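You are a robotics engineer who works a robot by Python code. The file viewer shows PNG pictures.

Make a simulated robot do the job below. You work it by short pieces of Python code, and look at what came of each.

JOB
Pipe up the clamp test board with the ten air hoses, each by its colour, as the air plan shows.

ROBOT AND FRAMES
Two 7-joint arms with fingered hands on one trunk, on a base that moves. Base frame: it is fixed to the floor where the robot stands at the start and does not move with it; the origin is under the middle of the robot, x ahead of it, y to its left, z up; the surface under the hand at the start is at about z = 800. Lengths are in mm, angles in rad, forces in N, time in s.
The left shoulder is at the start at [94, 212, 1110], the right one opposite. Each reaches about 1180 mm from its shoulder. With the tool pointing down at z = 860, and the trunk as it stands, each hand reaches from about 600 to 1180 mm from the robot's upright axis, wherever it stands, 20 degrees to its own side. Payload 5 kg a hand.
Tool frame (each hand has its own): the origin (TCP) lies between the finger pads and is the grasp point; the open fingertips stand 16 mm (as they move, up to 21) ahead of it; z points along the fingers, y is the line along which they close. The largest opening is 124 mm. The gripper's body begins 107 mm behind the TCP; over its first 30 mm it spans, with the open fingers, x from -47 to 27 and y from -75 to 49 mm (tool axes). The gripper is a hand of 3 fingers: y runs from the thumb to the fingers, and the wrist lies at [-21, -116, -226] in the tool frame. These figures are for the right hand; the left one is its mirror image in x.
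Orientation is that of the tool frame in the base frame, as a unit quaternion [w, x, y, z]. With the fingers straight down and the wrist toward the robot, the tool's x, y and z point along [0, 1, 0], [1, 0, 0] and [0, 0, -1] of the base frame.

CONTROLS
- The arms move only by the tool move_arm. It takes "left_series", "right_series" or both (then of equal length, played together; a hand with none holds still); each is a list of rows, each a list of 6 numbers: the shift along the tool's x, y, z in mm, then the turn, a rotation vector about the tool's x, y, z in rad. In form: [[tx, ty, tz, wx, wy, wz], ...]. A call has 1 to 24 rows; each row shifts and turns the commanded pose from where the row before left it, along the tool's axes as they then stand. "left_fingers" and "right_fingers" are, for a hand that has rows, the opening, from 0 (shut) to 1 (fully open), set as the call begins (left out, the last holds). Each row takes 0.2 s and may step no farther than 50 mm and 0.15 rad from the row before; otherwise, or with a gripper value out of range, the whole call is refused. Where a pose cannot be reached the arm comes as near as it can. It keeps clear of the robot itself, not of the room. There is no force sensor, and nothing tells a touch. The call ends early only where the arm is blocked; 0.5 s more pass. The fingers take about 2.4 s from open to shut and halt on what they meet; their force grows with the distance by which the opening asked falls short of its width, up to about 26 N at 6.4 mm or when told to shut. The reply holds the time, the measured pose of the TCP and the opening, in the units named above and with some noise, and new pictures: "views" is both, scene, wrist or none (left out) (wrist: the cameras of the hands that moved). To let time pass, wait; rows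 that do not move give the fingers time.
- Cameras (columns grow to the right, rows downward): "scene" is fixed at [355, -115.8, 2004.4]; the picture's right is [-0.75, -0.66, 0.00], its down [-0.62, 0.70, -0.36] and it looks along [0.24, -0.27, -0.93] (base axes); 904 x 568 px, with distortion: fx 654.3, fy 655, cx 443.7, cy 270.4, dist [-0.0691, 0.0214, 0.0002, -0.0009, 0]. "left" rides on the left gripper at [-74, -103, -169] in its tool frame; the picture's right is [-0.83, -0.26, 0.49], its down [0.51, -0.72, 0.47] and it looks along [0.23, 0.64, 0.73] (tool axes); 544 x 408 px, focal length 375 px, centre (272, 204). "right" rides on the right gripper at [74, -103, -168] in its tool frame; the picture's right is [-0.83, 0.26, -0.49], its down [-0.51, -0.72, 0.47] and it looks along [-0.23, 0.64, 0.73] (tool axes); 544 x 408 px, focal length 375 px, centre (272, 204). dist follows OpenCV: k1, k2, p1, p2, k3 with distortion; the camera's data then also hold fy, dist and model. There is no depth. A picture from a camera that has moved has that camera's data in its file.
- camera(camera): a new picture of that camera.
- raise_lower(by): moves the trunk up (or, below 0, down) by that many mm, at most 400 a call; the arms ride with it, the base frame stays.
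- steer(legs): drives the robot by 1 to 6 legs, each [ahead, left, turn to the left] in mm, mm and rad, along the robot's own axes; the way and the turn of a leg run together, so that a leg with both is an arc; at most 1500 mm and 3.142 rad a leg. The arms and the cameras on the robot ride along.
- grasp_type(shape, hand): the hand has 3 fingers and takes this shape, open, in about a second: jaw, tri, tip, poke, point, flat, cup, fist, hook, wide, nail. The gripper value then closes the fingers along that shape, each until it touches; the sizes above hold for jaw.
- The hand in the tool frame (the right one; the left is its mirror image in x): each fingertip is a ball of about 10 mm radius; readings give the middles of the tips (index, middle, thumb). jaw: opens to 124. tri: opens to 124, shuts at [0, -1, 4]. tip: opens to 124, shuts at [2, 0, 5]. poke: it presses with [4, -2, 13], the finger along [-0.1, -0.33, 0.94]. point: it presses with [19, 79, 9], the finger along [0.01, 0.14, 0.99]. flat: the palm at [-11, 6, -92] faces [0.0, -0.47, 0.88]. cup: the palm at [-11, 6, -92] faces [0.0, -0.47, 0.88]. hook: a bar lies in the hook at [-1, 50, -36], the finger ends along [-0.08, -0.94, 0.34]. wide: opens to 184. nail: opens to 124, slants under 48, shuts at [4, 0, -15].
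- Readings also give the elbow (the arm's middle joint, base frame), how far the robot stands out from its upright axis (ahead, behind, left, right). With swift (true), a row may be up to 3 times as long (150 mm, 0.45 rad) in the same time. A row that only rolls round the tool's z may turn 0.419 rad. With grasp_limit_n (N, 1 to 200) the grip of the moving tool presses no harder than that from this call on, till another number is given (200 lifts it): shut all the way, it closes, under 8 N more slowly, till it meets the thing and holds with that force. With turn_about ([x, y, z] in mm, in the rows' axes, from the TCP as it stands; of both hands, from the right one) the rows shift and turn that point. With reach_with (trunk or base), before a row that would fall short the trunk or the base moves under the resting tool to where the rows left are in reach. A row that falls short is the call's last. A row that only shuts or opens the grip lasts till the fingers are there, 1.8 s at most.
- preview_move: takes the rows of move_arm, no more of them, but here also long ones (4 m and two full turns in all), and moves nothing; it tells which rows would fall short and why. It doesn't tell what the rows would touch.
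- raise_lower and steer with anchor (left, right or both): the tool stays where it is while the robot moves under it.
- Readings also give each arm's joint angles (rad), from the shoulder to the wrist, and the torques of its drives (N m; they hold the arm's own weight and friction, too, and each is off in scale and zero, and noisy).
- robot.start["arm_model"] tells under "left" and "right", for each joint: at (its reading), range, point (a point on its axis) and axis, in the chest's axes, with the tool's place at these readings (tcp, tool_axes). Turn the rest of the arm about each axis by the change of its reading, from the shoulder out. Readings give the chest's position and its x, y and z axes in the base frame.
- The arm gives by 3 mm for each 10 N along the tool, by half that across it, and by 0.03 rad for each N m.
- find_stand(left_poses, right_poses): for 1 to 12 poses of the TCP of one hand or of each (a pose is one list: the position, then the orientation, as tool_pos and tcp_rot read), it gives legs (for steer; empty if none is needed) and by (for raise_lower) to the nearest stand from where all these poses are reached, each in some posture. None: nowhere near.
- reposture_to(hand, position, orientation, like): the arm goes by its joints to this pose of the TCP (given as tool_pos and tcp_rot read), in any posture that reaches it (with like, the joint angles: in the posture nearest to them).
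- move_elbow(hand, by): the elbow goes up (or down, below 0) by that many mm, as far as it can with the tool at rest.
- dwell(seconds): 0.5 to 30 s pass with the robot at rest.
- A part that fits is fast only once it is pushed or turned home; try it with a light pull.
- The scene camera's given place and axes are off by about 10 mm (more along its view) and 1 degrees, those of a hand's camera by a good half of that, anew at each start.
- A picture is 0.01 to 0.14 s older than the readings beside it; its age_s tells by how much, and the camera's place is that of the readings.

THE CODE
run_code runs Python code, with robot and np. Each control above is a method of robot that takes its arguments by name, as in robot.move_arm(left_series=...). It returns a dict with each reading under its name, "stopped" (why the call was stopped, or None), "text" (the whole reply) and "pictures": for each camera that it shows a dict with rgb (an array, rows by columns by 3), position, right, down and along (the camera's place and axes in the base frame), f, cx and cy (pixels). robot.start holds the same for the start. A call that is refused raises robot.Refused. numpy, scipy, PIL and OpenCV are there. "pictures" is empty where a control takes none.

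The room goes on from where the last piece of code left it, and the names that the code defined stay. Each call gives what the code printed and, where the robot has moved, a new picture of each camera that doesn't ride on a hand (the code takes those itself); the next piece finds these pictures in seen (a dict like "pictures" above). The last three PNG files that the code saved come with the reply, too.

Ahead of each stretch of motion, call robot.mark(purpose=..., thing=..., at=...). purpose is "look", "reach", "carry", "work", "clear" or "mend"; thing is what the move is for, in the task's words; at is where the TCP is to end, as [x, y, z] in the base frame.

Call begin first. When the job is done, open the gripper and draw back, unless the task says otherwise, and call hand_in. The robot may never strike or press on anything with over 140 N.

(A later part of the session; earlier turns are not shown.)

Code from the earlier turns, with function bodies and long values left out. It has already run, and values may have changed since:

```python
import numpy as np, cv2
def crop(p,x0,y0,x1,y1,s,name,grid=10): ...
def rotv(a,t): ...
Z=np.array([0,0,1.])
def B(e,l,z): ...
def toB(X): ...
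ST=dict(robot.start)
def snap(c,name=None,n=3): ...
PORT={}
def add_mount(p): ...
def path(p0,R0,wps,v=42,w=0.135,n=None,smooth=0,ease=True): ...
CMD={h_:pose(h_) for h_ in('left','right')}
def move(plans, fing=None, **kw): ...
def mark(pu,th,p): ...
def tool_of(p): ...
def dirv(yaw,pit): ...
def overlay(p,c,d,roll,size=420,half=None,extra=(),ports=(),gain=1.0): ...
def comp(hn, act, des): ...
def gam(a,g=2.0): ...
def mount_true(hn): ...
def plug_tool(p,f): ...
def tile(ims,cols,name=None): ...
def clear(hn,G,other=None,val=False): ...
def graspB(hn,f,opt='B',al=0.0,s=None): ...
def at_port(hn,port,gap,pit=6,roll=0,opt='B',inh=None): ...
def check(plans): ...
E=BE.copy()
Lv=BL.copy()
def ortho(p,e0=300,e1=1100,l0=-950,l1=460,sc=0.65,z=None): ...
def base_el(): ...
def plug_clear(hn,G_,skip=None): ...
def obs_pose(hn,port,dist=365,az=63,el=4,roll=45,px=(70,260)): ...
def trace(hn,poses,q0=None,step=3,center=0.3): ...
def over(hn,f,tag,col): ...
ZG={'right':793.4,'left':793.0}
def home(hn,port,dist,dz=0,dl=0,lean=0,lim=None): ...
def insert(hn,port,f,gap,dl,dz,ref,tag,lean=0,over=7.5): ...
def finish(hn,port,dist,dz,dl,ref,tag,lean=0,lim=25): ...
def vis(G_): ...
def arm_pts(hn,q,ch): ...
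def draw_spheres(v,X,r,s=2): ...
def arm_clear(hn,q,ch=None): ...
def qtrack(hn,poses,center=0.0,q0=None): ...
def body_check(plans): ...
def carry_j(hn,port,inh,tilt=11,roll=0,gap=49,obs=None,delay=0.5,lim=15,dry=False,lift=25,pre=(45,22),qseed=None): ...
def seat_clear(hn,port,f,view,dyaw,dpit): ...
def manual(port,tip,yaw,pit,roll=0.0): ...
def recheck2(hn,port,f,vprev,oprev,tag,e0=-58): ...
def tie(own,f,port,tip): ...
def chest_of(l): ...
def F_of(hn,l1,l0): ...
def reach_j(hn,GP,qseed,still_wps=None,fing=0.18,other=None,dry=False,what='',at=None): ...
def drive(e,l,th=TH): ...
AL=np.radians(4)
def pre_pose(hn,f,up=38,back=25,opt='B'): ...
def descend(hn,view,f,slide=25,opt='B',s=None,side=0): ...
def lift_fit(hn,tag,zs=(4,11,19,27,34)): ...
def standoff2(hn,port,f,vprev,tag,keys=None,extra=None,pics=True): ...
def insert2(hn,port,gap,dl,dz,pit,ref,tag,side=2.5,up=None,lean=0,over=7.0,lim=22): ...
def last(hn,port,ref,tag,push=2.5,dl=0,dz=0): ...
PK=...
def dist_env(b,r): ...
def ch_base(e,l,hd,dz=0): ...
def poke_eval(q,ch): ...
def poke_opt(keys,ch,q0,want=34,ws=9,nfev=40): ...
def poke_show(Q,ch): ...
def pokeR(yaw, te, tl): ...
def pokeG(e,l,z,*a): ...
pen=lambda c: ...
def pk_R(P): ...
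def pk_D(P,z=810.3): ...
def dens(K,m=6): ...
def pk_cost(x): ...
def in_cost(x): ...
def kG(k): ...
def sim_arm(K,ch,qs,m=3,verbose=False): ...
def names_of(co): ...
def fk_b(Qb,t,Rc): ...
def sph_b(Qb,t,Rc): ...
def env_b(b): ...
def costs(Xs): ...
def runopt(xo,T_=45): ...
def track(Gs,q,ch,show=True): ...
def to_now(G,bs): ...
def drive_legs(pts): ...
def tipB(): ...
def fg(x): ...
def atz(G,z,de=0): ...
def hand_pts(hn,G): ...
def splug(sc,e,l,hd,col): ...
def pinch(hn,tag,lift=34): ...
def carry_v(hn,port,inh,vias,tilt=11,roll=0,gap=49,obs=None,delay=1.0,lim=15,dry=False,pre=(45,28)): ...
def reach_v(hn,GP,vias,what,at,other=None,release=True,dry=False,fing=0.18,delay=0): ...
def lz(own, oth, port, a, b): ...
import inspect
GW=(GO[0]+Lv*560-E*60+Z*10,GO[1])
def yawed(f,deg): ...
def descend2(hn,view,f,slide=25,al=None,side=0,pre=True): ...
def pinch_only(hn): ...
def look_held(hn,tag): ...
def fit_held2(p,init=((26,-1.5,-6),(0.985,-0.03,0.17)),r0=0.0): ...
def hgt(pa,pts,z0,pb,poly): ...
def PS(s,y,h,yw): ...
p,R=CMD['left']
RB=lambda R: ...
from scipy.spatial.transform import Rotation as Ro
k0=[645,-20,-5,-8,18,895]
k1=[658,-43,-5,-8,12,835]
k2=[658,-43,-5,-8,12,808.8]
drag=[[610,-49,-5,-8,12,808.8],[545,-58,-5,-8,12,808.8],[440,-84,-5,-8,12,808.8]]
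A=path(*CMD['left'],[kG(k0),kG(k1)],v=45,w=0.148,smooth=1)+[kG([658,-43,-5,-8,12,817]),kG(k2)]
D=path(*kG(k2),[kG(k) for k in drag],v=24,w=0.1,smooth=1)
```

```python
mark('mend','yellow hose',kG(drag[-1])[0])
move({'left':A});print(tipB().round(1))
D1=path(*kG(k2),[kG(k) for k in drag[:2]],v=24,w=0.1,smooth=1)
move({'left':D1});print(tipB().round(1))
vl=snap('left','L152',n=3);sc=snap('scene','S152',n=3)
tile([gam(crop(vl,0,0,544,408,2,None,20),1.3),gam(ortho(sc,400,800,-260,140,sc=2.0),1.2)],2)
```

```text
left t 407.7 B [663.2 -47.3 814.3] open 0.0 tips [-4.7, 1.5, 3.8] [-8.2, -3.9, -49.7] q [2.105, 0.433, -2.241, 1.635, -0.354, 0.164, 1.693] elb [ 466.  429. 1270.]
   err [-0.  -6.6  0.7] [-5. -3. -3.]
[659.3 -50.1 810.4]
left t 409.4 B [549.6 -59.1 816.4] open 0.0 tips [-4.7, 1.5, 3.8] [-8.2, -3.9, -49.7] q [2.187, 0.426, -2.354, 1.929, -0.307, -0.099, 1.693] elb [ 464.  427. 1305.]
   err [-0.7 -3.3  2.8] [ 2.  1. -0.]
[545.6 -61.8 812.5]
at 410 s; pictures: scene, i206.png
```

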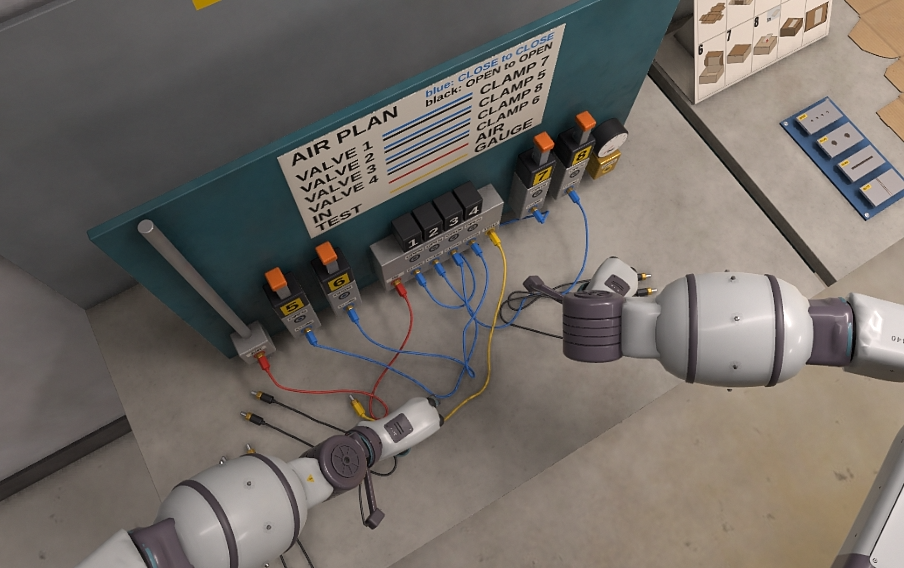

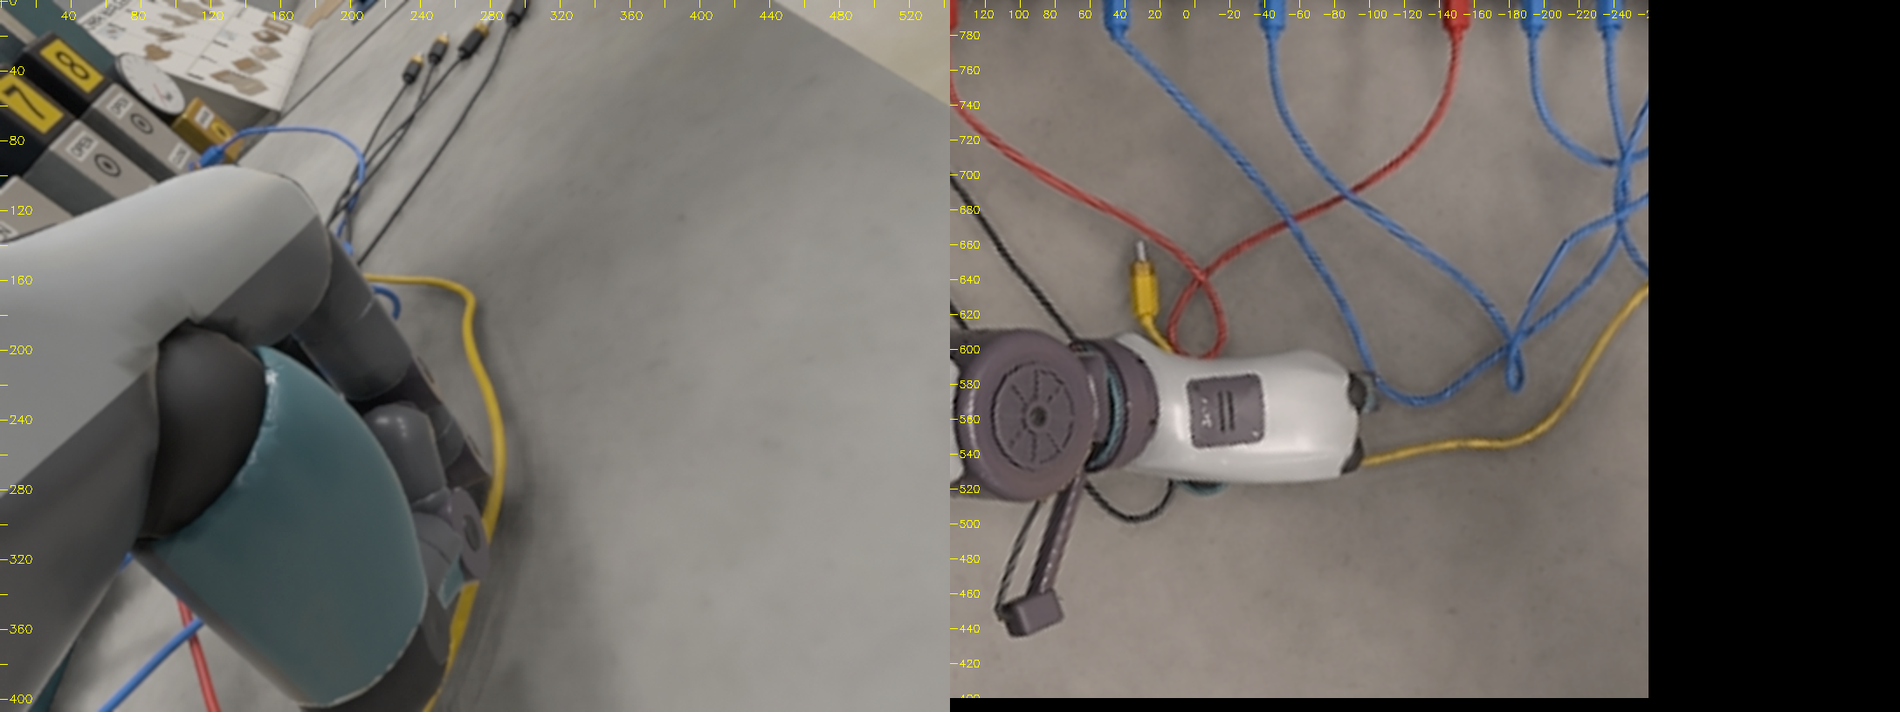

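```python
D2=path(*CMD['left'],[kG([530,-61,-5,-8,12,806.3]),kG([445,-84,-5,-8,12,806.3])],v=22,w=0.1,smooth=1)
move({'left':D2});print(tipB().round(1))
vl=snap('left','L153',n=3);sc=snap('scene','S153',n=5)
tile([gam(crop(vl,0,0,544,408,2,None,20),1.3),gam(ortho(sc,380,780,-260,140,sc=2.0),1.2)],2)
```

```text
left t 411.1 B [449.7 -85.1 814.7] open 0.0 tips [-4.3, 1.5, 3.5] [-8.2, -3.9, -49.7] q [2.21, 0.347, -2.407, 2.133, -0.264, -0.354, 1.691] elb [ 475.  396. 1313.]
   err [-0.5 -3.4  3.6] [ 0.  0. -0.]
[446.1 -87.8 811.1]
at 411 s; pictures: scene, i207.png
```

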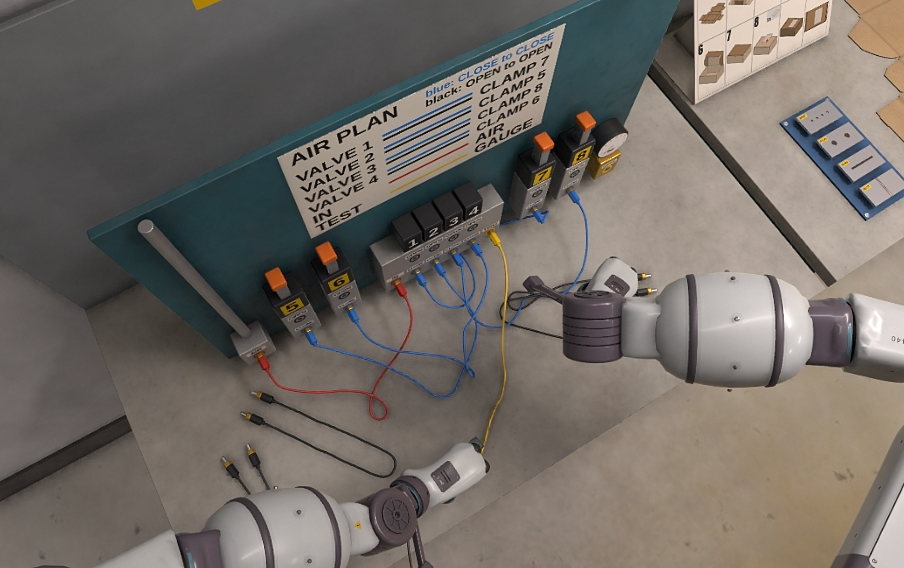

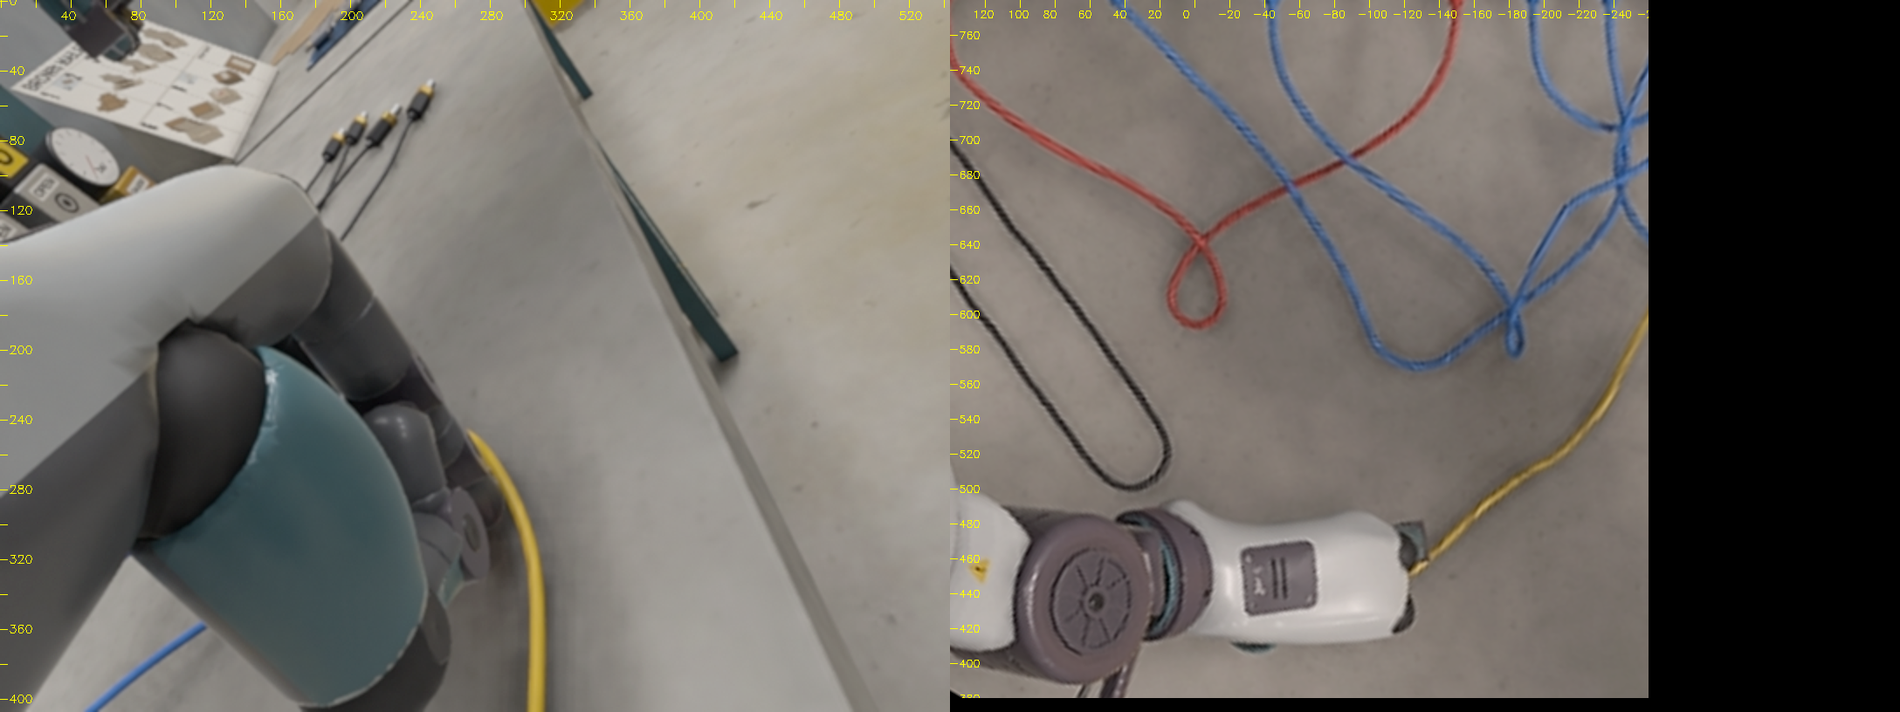

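```python
Lr=[kG([452,-86,-5,-8,12,812]),kG([460,-86,-5,-8,12,832])]
pl=Lr+path(*Lr[-1],[kG([475,-50,-5,-8,18,900]),GW],v=45,w=0.148,smooth=1)
ok=check({'left':pl});body_check({'left':pl})
if ok:
    mark('clear','yellow hose',GW[0]);move({'left':pl})
    sc=snap('scene','S154',n=5);tile([gam(ortho(sc,360,860,-700,300,sc=1.8),1.2)],1)
```

```text
left: n 17 board 225@12 table 2@0 | hands 219@2 | every row is in reach
left arm: board 259@1 table 145 | arms apart 212@2
left t 415.1 B [ 602.2  325.5 1015.2] open 0.0 tips [-5.1, 0.7, 4.0] [-8.2, -3.9, -49.7] q [1.445, 1.389, -1.332, 1.838, -0.19, 0.939, -0.464] elb [ 125.  717. 1197.]
   err [-3.1 -2.5  4.8] [ 3. -0. -2.]
at 415 s; pictures: scene, i208.png
```

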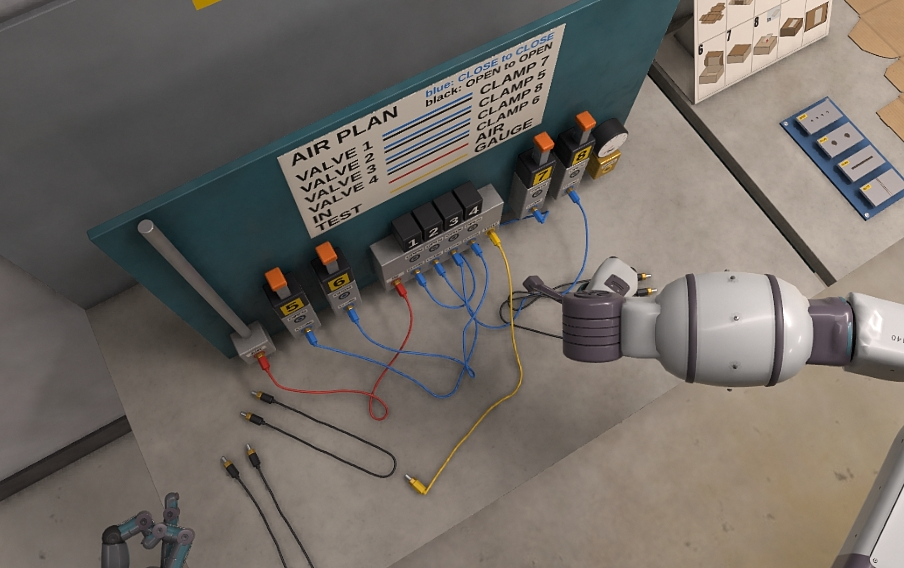

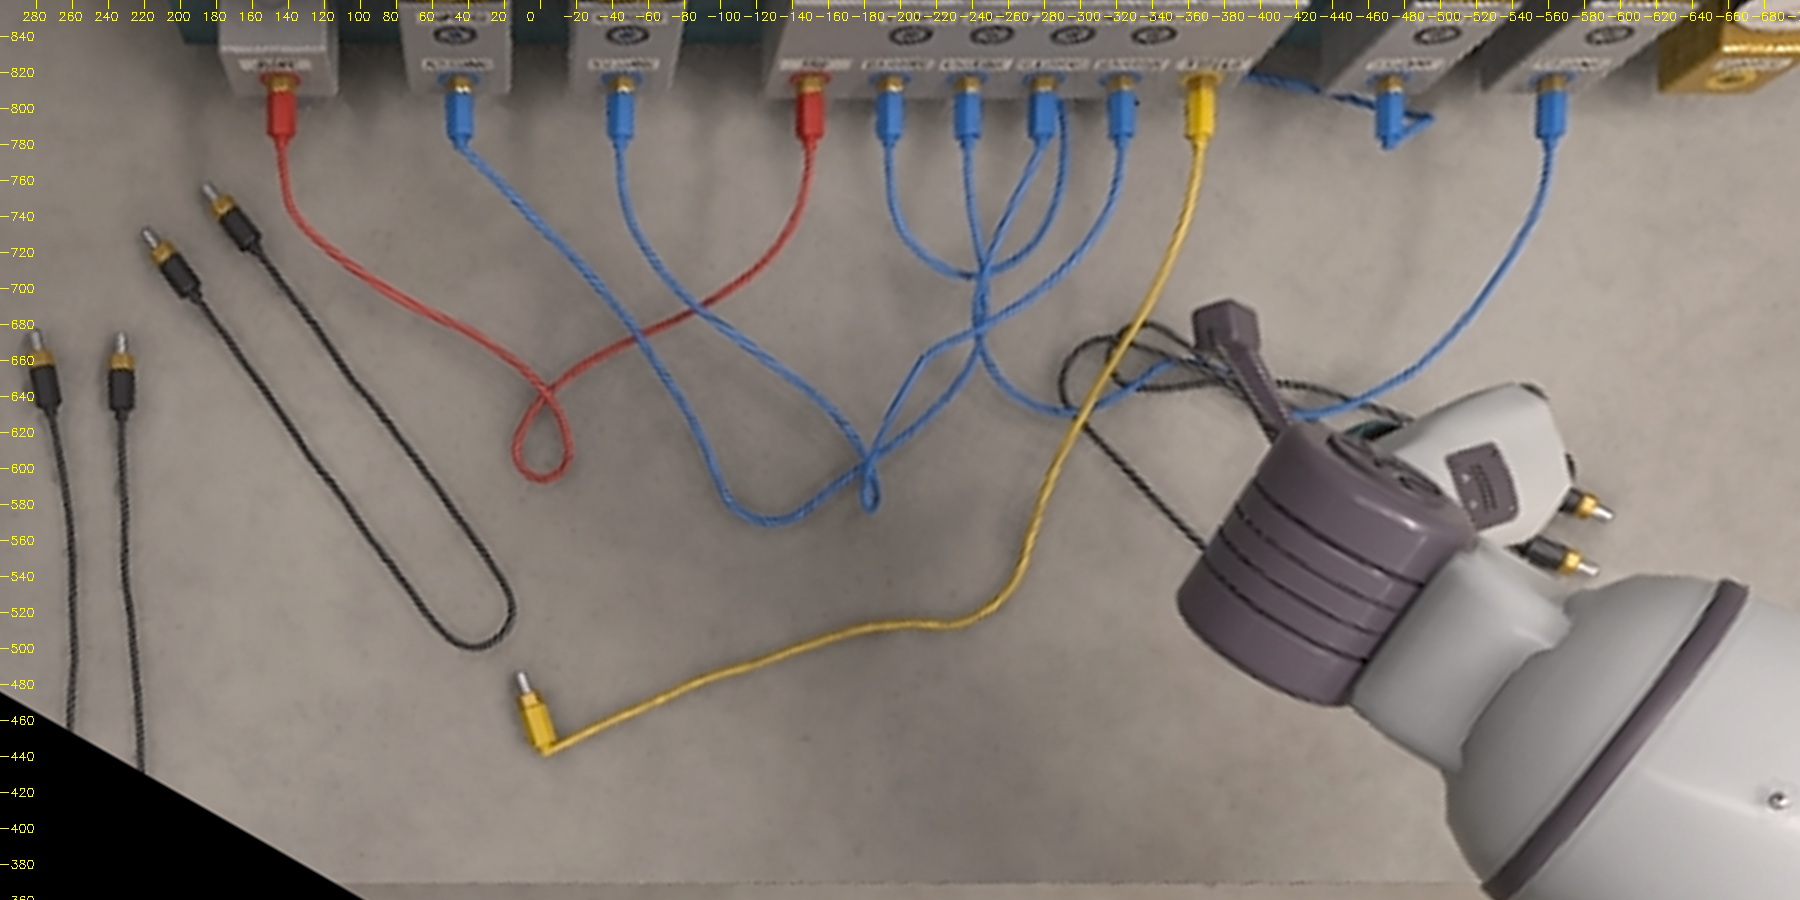

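```python
fy=splug(sc,474,6,17,'yellow')
GP=pre_pose('right',fy,up=42,back=4)
Gg=graspB('right',fy,'B',al=AL)
ok=reach_v('right',GP,[(490,-130,915,0.8)],'yellow hose plug',Gg[0],release=False,dry=True)
if ok:
    reach_v('right',GP,[(490,-130,915,0.8)],'yellow hose plug',Gg[0],release=False)
    v,fa=over('right',fy,'155','yellow')
```

```text
fit c [473.1   6.7 806.4] yaw/pitch/roll [18.1 -0.  -0.9]  sd [0.4 0.2 0.1 0.7 0.3 2.3] rms 0.93
right: n 12 board 203@0 table 40@11 | hands 189@11 | every row is in reach
right arm: board 272@11 table 206 | arms apart 189@11
   0 [ 2.37  1.16 -2.18  2.21 -2.13  1.67 -0.77] err 0.0 mg 0.31 elb [ 230. -598. 1313.] wr [ 485. -261. 1179.]
   11 [ 1.99  0.34 -2.04  2.19 -1.93  1.86  0.06] err 0.0 mg 0.15 elb [ 481. -301. 1225.] wr [ 374.   96. 1058.]
right: n 12 board 203@0 table 40@11 | hands 189@11 | every row is in reach
right arm: board 272@11 table 206 | arms apart 189@11
   0 [ 2.37  1.16 -2.18  2.21 -2.13  1.67 -0.77] err 0.0 mg 0.31 elb [ 230. -598. 1313.] wr [ 485. -261. 1179.]
   11 [ 1.99  0.34 -2.04  2.19 -1.93  1.86  0.06] err 0.0 mg 0.15 elb [ 481. -301. 1225.] wr [ 374.   96. 1058.]
right t 418.0 B [443.8  -5.9 838.2] open 23.6 tips [4.8, 21.8, -14.7] [2.0, -22.6, -15.7] q [2.07, 0.3, -2.124, 2.199, -1.881, 1.766, 0.091] elb [ 487. -281. 1264.]
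   err [-1.5 -2.9  3.2] [-6. -2.  2.]
fit c [474.4   8.1 806.5] yaw/pitch/roll [18.5 -0.4 -9.8]  sd [0.1 0.1 0.2 0.4 0.5 1.2] rms 0.87
at 418 s; pictures: scene, i209.png
```

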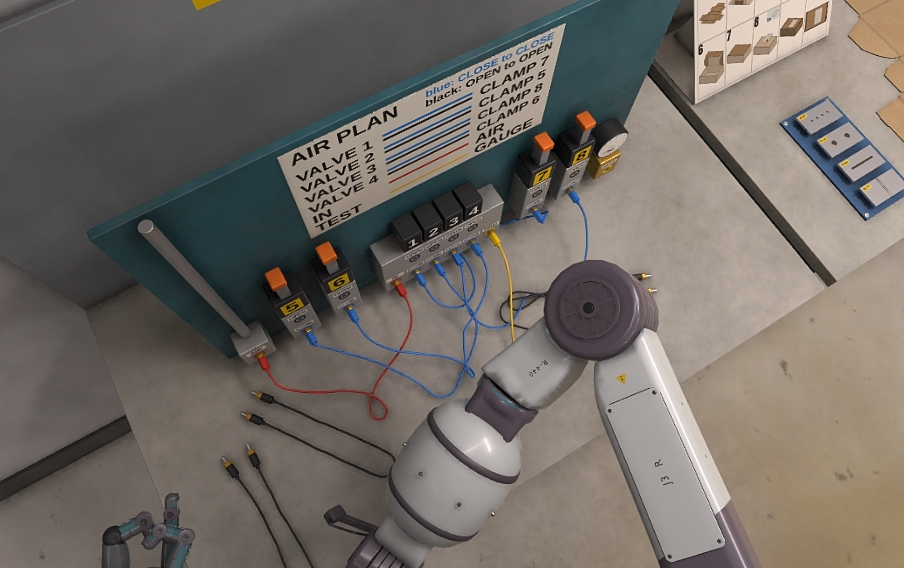

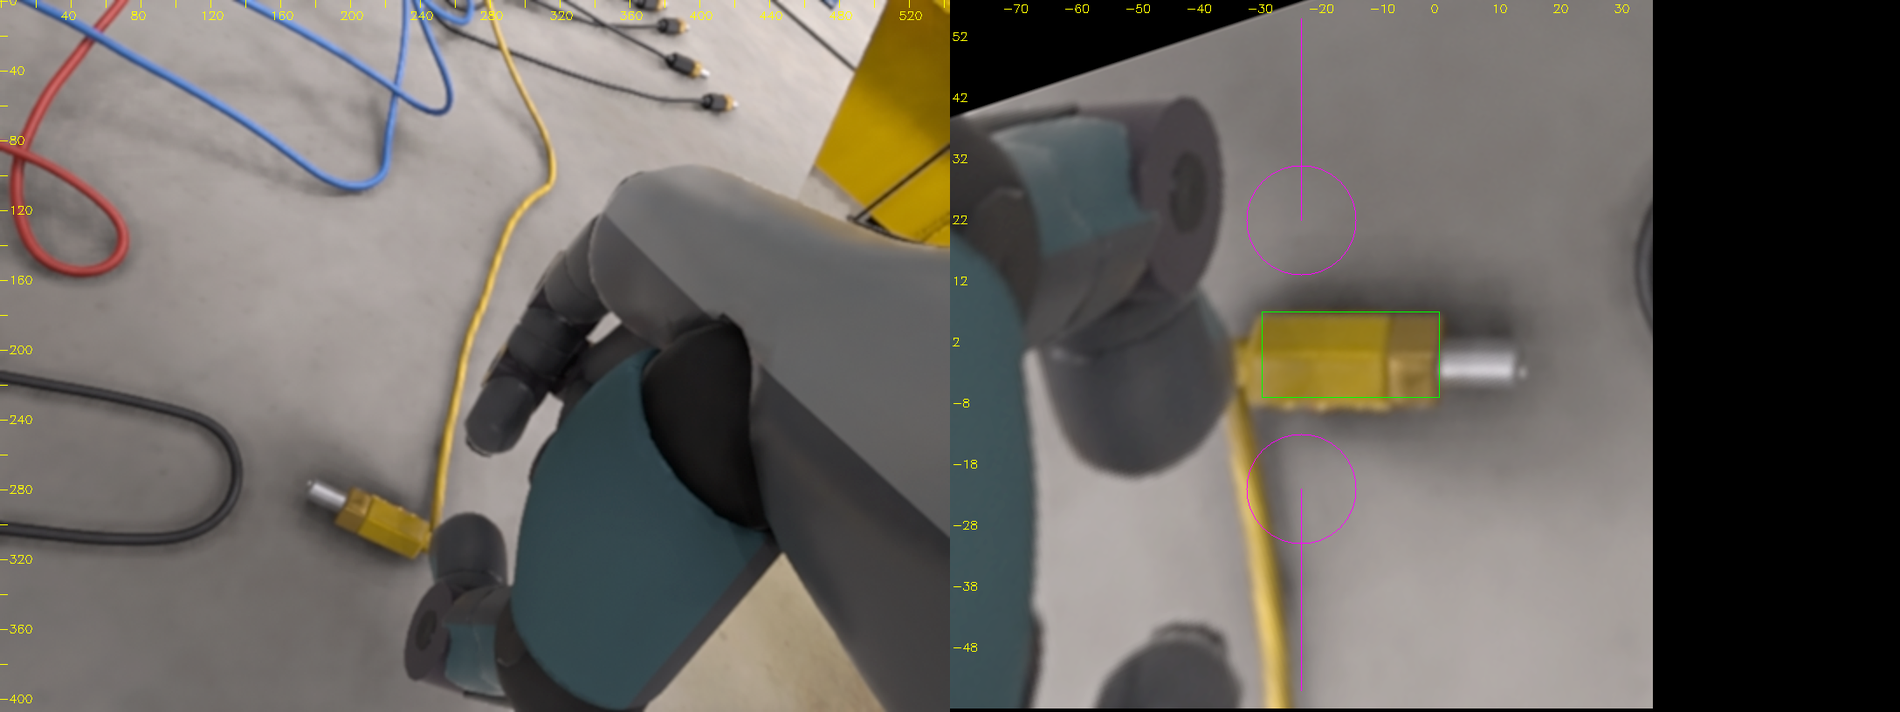

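```python
def descend3(hn,view,f,ahead=8,al=None,side=0):
    al=AL if al is None else al
    G_=graspB(hn,f,'B',al=al);dz=G_[0][2]-graspB(hn,f,'B')[0][2];g=comp(hn,tool_of(view),G_);dh=dirv(np.arctan2(f[1][1],f[1][0]),0);g=(np.r_[g[0][:2],ZG[hn]+dz]+np.cross(Z,dh)*side,g[1])
    p,R=CMD[hn];n=max(1,int(round((p[2]-g[0][2]-9)/16)))
    rows=path(p,R,[(g[0]+Z*9+dh*ahead,g[1])],n=n,ease=False)+[(g[0]+Z*2.5+dh*ahead,g[1]),(g[0]+Z*.6+dh*ahead*.7,g[1]),(g[0]+Z*.3+dh*ahead*.2,g[1]),g]
    move({hn:rows});print('  down z',round(ST[hn+'_tool_pos'][2]-dz,1),'dz',round(dz,2));return ST[hn+'_tool_pos'][2]-dz<797.3
def lift2(hn,tag,zs=(4,11,19,27,34)):
    p,R=CMD[hn];move({hn:[(p+Z*z,R) for z in zs]})
    v=snap(hn,hn[0].upper()+tag,n=5);add_mount(v);fh=fit_held2(v)
    tile([gam(crop(v,130,190,370,408,3,None,10),1.3),overlay(v,*fh,size=660,half=40,gain=1.3)],2);return v,fh
if descend3('right',v,yawed(fa,4),ahead=9,al=np.radians(5)):
    if pinch_only('right'):
        mark('carry','yellow hose plug to GAUGE',PORT['GAUGE']-E*20);v,fh=lift2('right','156');inh=plug_tool(v,fh)
    else: v,fh=look_held('right','156')
```

```text
right t 419.6 B [451.9  -1.5 794.6] open 23.6 tips [4.8, 21.8, -14.7] [2.0, -22.6, -15.7] q [2.03, 0.278, -2.187, 2.157, -1.991, 1.705, 0.049] elb [ 489. -271. 1242.]
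   err [-0.3 -3.7  1.5] [-3.  4.  0.]
  down z 794.9 dz -0.29
right t 422.1 B [451.9  -1.5 795.1] open 9.1 tips [6.6, 13.3, -15.2] [2.9, -16.0, -17.5] q [2.03, 0.278, -2.185, 2.159, -1.991, 1.705, 0.049] elb [ 489. -271. 1242.]
   err [-0.3 -3.7  2. ] [-3.  4.  0.]
  tips apart 29.3
right t 423.7 B [450.6  -1.5 829. ] open 6.4 tips [6.1, 13.3, -14.3] [3.4, -13.9, -17.3] q [2.072, 0.295, -2.149, 2.197, -1.944, 1.731, 0.04] elb [ 487. -280. 1265.]
   err [-1.5 -3.7  1.9] [-3.  4.  0.]
fit c [474.3  10.1 836.7] yaw/pitch/roll [22.8 -6.1 -4.7]  sd [0.2 0.5 0.8 0.9 1.4 1.5] rms 0.86
  tool: c [26.  -1.5 -5.9] d [ 0.98 -0.01  0.19] | index [-14.7   4.5 -21.2] thumb [ 12.5   7.1 -24.3]
at 424 s; pictures: scene, i210.png
```

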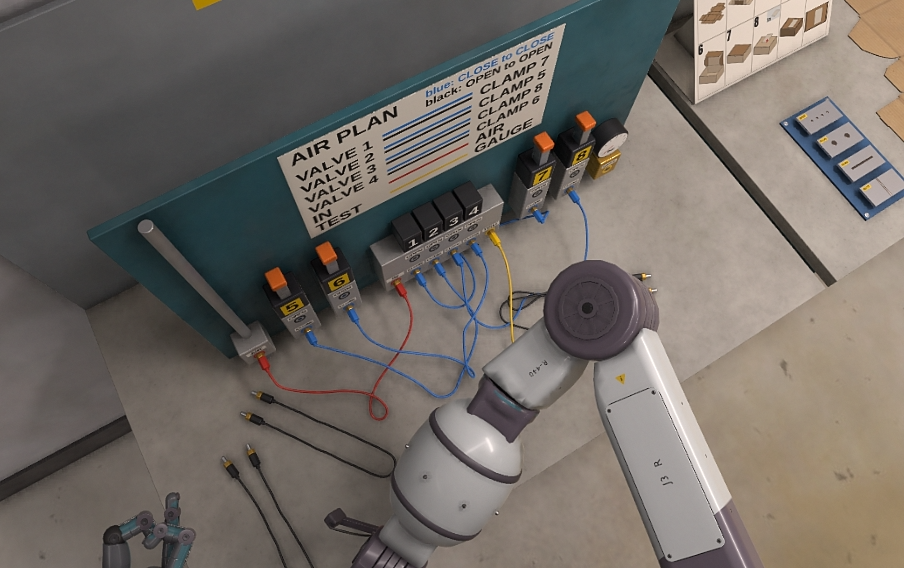

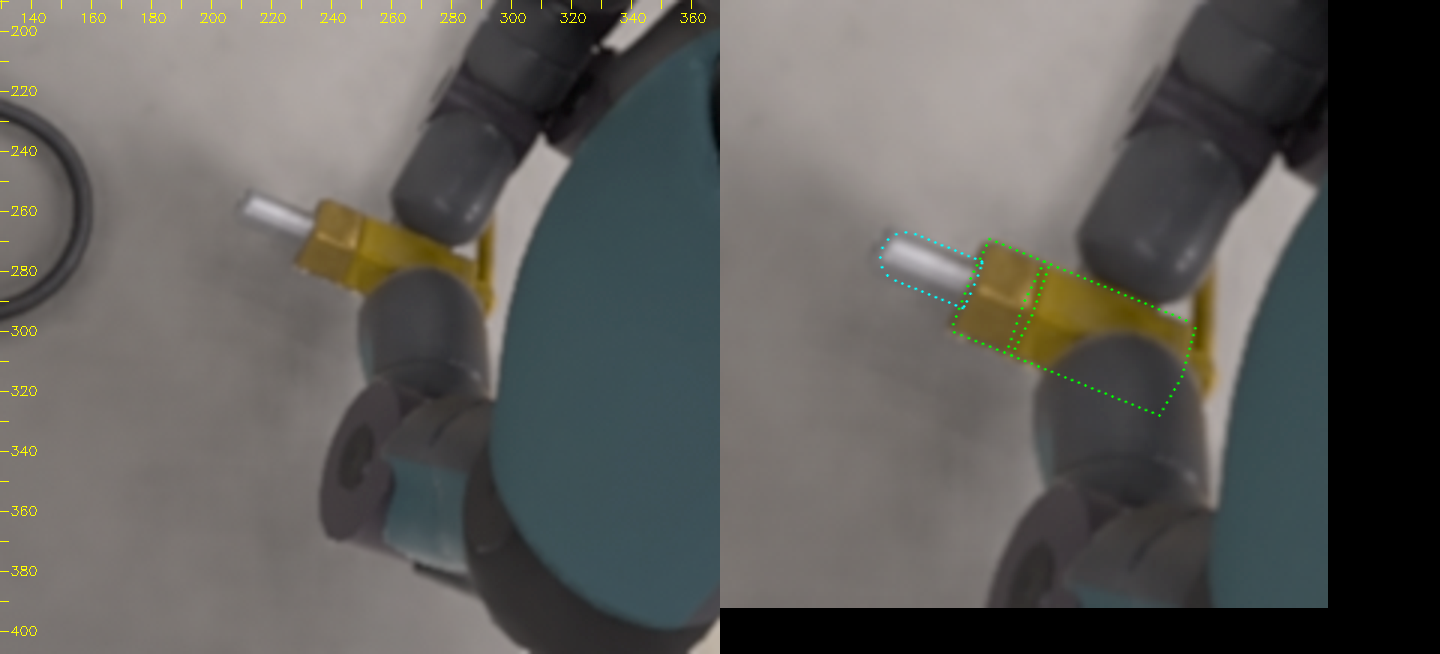

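```python
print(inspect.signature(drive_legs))
p,R=CMD['right'];G1=(B(470,-90,930),rotv(Z,np.radians(-14))@R)
pl=path(p,R,[(p+Z*45-Lv*15,R),G1],v=40,w=0.12,smooth=1)
if check({'right':pl}):
    move({'right':pl},{'right':0},grasp_limit_n=15)
    drive_legs([(-51,-232,0)]);print(base_el(),toB(CMD['right'][0]).round(),toB(CMD['left'][0]).round())
    v,fh=(lambda v_:(v_,fit_held2(v_)))(snap('right','R157',n=5));inh=plug_tool(v,fh)
    for roll in (-16,-20,-24):
      for tilt in (11,13,15):
        pit=tilt-np.degrees(np.arcsin(inh[1][2]));GS=at_port('right','GAUGE',0,pit,roll,'B',inh);print(roll,tilt,round(pit,1),clear('right',GS),plug_clear('right',GS),toB(GS[0]+GS[1]@mount_true('right')[0])[0].round(1))
    tile([gam(crop(v,0,0,544,408,2,None,20),1.2),overlay(v,*fh,size=660,half=40,gain=1.3)],2)
```

```text
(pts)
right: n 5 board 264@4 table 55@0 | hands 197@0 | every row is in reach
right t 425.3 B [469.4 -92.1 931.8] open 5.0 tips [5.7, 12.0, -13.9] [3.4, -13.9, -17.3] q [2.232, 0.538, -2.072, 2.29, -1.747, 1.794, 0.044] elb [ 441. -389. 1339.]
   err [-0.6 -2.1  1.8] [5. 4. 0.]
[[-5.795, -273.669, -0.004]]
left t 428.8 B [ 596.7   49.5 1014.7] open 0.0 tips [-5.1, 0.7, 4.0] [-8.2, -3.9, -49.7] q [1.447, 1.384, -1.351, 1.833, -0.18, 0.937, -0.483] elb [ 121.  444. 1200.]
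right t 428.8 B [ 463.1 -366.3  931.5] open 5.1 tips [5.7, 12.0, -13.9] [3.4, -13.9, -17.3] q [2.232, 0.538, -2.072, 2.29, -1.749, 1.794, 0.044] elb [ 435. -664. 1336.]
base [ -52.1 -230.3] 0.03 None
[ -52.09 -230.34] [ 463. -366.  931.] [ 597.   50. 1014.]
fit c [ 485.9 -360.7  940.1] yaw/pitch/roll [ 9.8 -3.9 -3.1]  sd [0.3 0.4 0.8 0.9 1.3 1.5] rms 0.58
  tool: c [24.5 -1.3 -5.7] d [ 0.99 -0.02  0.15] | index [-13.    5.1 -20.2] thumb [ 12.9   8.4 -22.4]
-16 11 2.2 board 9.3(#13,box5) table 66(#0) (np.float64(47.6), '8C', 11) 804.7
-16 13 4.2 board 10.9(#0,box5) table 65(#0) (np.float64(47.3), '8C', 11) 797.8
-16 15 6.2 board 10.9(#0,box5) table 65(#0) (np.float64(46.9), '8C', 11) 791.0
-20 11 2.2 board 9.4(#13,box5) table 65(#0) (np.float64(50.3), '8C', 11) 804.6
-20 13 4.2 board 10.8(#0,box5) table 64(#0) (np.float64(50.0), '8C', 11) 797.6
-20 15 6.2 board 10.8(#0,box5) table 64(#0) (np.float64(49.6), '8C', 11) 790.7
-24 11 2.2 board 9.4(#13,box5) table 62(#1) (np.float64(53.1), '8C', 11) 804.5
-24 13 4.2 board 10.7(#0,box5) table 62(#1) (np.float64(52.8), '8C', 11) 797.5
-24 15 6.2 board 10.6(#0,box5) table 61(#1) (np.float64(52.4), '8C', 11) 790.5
at 429 s; pictures: scene, i211.png
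```

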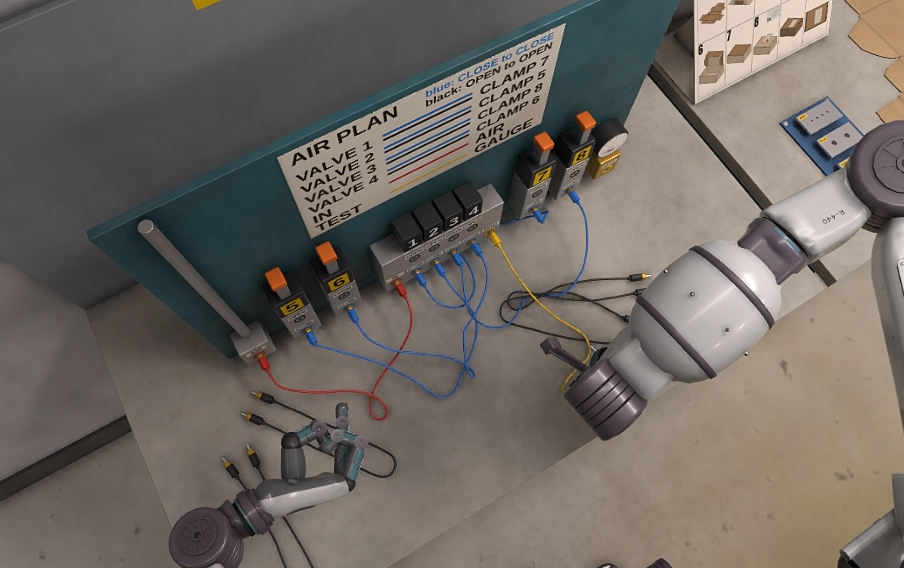

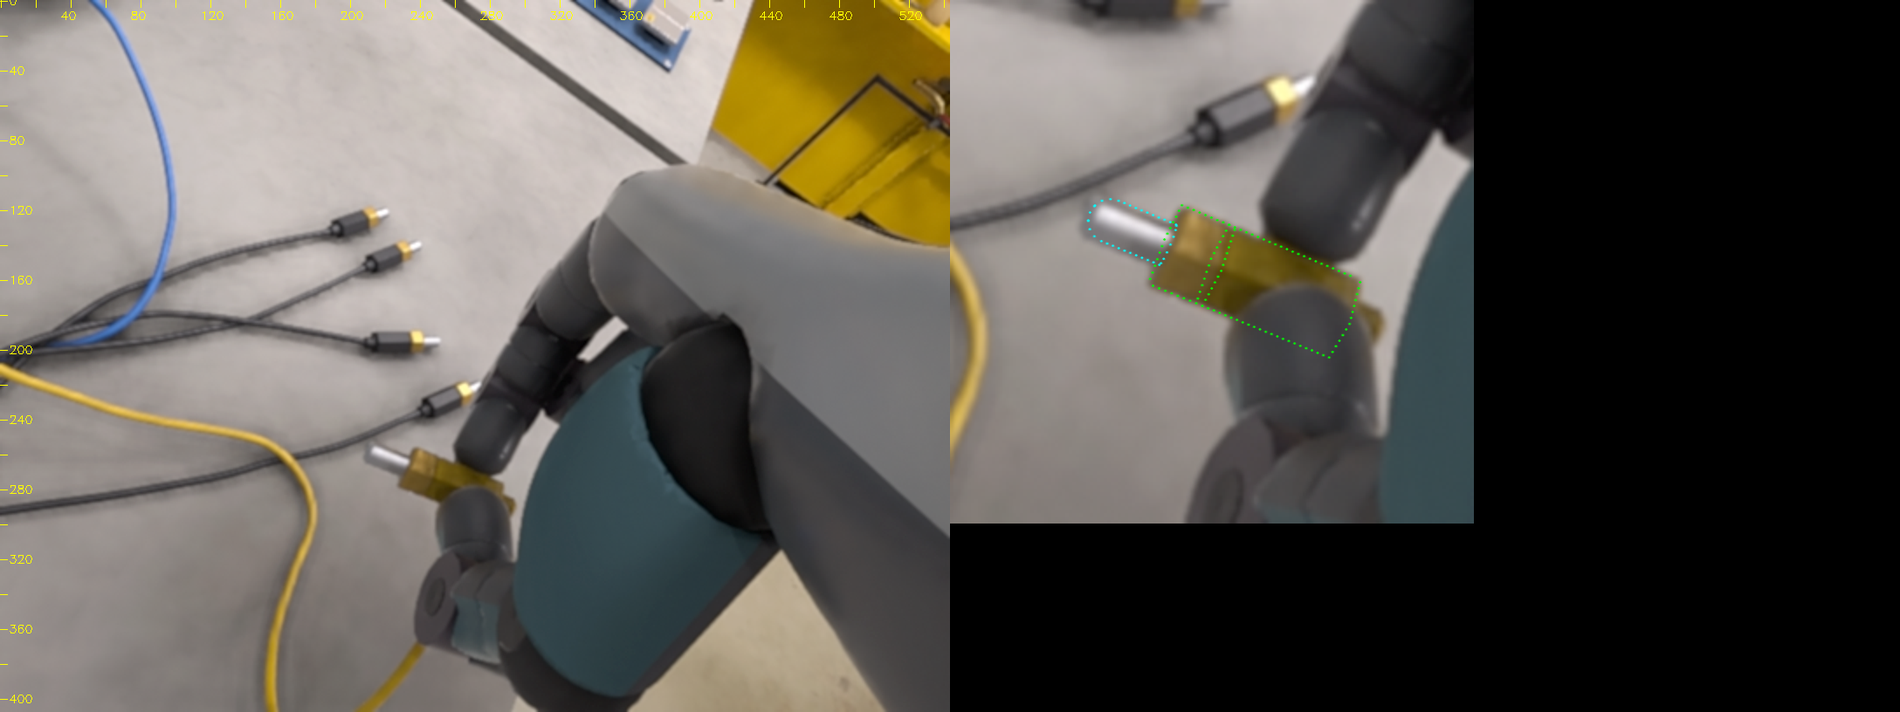

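```python
GO=obs_pose('left','GAUGE',el=10)
r=carry_v('right','GAUGE',inh,[(560,-520,965,0.6)],tilt=12,roll=-20,obs=GO,delay=0,dry=True)
```

```text
plug pitch 3.2 | seated board 10.8(#0,box5) table 65(#0) (np.float64(50.2), '8C', 11) cam e 801.1
right: n 12 board 40@11 table 64@11 | left: n 17 board 108@16 table 121@16 | hands 64@16 | every row is in reach
right arm: board 88@16 table 247 | left arm: board 159@16 table 167 | arms apart 60@16
[210.9, 189.5, 167.1, 142.0, 120.2, 99.2, 79.7, 64.4]
   0 [ 2.25  0.61 -2.08  2.29 -1.78  1.77 -0.01] err 0.0 mg 0.22 elb [ 416. -694. 1341.] wr [ 420. -288. 1162.]
   11 [ 2.17  0.95 -2.11  1.68 -1.88  1.24 -0.64] err 0.0 mg 0.45 elb [ 318. -815. 1288.] wr [ 650. -583. 1107.]
at 429 s; pictures: scene
```

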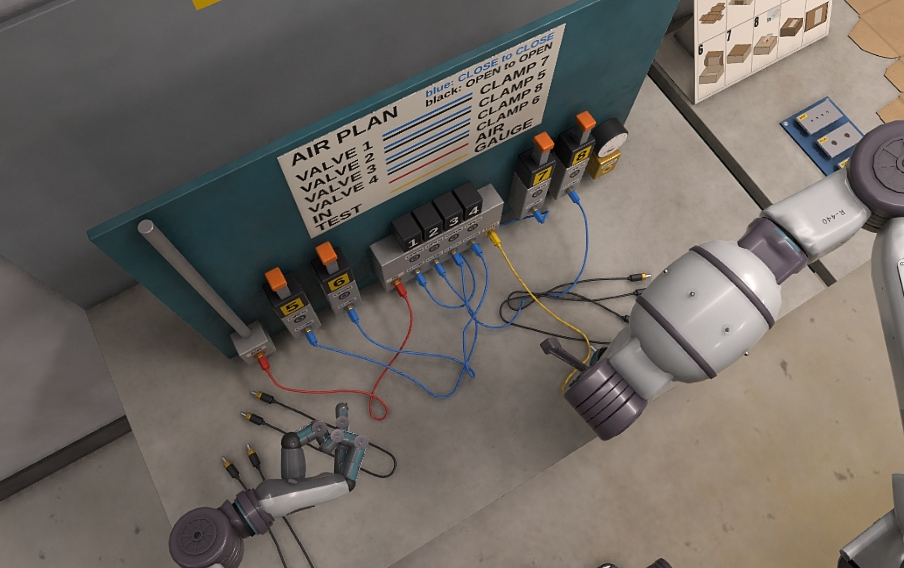

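```python
r=carry_v('right','GAUGE',inh,[(560,-520,965,0.6)],tilt=12,roll=-20,obs=GO,delay=0)
own,oth,f2=standoff2('right','GAUGE',fh,v,'158')
```

```text
plug pitch 3.2 | seated board 10.8(#0,box5) table 65(#0) (np.float64(50.2), '8C', 11) cam e 801.1
right: n 12 board 40@11 table 64@11 | left: n 17 board 108@16 table 121@16 | hands 64@16 | every row is in reach
right arm: board 88@16 table 247 | left arm: board 159@16 table 167 | arms apart 60@16
[210.9, 189.5, 167.1, 142.0, 120.2, 99.2, 79.7, 64.4]
   0 [ 2.25  0.61 -2.08  2.29 -1.78  1.77 -0.01] err 0.0 mg 0.22 elb [ 416. -694. 1341.] wr [ 420. -288. 1162.]
   11 [ 2.17  0.95 -2.11  1.68 -1.88  1.24 -0.64] err 0.0 mg 0.45 elb [ 318. -815. 1288.] wr [ 650. -583. 1107.]
right t 432.6 B [ 715.4 -617.4  865.5] open 5.1 tips [5.7, 12.0, -13.9] [3.4, -13.9, -17.3] q [2.152, 0.949, -2.096, 1.682, -1.892, 1.251, -0.634] elb [ 317. -815. 1289.]
   err [-1.8  0.6  1.2] [-6. -1. -1.]
left t 432.6 B [ 661.4 -500.8  991.9] open 0.0 tips [-5.1, 0.7, 4.0] [-8.2, -3.9, -49.7] q [1.625, 0.436, -1.573, 1.717, -0.41, 0.119, -0.225] elb [ 430.  149. 1093.]
   err [-1.4  1.8 -0.4] [-2. -5. -3.]
R158 GAUGE [-3.3  1.5] 0.19
R158 ['GAUGE'] dv [-0.9 -1.   0.  -1.1  1.6 -0.5] res 0.04
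L158 GAUGE(x) [-9.3 -1.6] 0.22
fit c [ 737.7 -620.7  873.9] yaw/pitch/roll [ 0.4  4.6 15.4]  sd [0.1 0.1 0.2 0.4 0.6 0.8] rms 0.8
  tip rel. port [-38.7  -0.2  -0.5] r0 16.0
  tool: c [25.  -0.3 -4. ] d [ 0.99 -0.04  0.13] | index [-13.3   3.  -20.9] thumb [ 10.2  14.6 -22.7]
at 433 s; pictures: scene, i212.png, i213.png, i214.png
```

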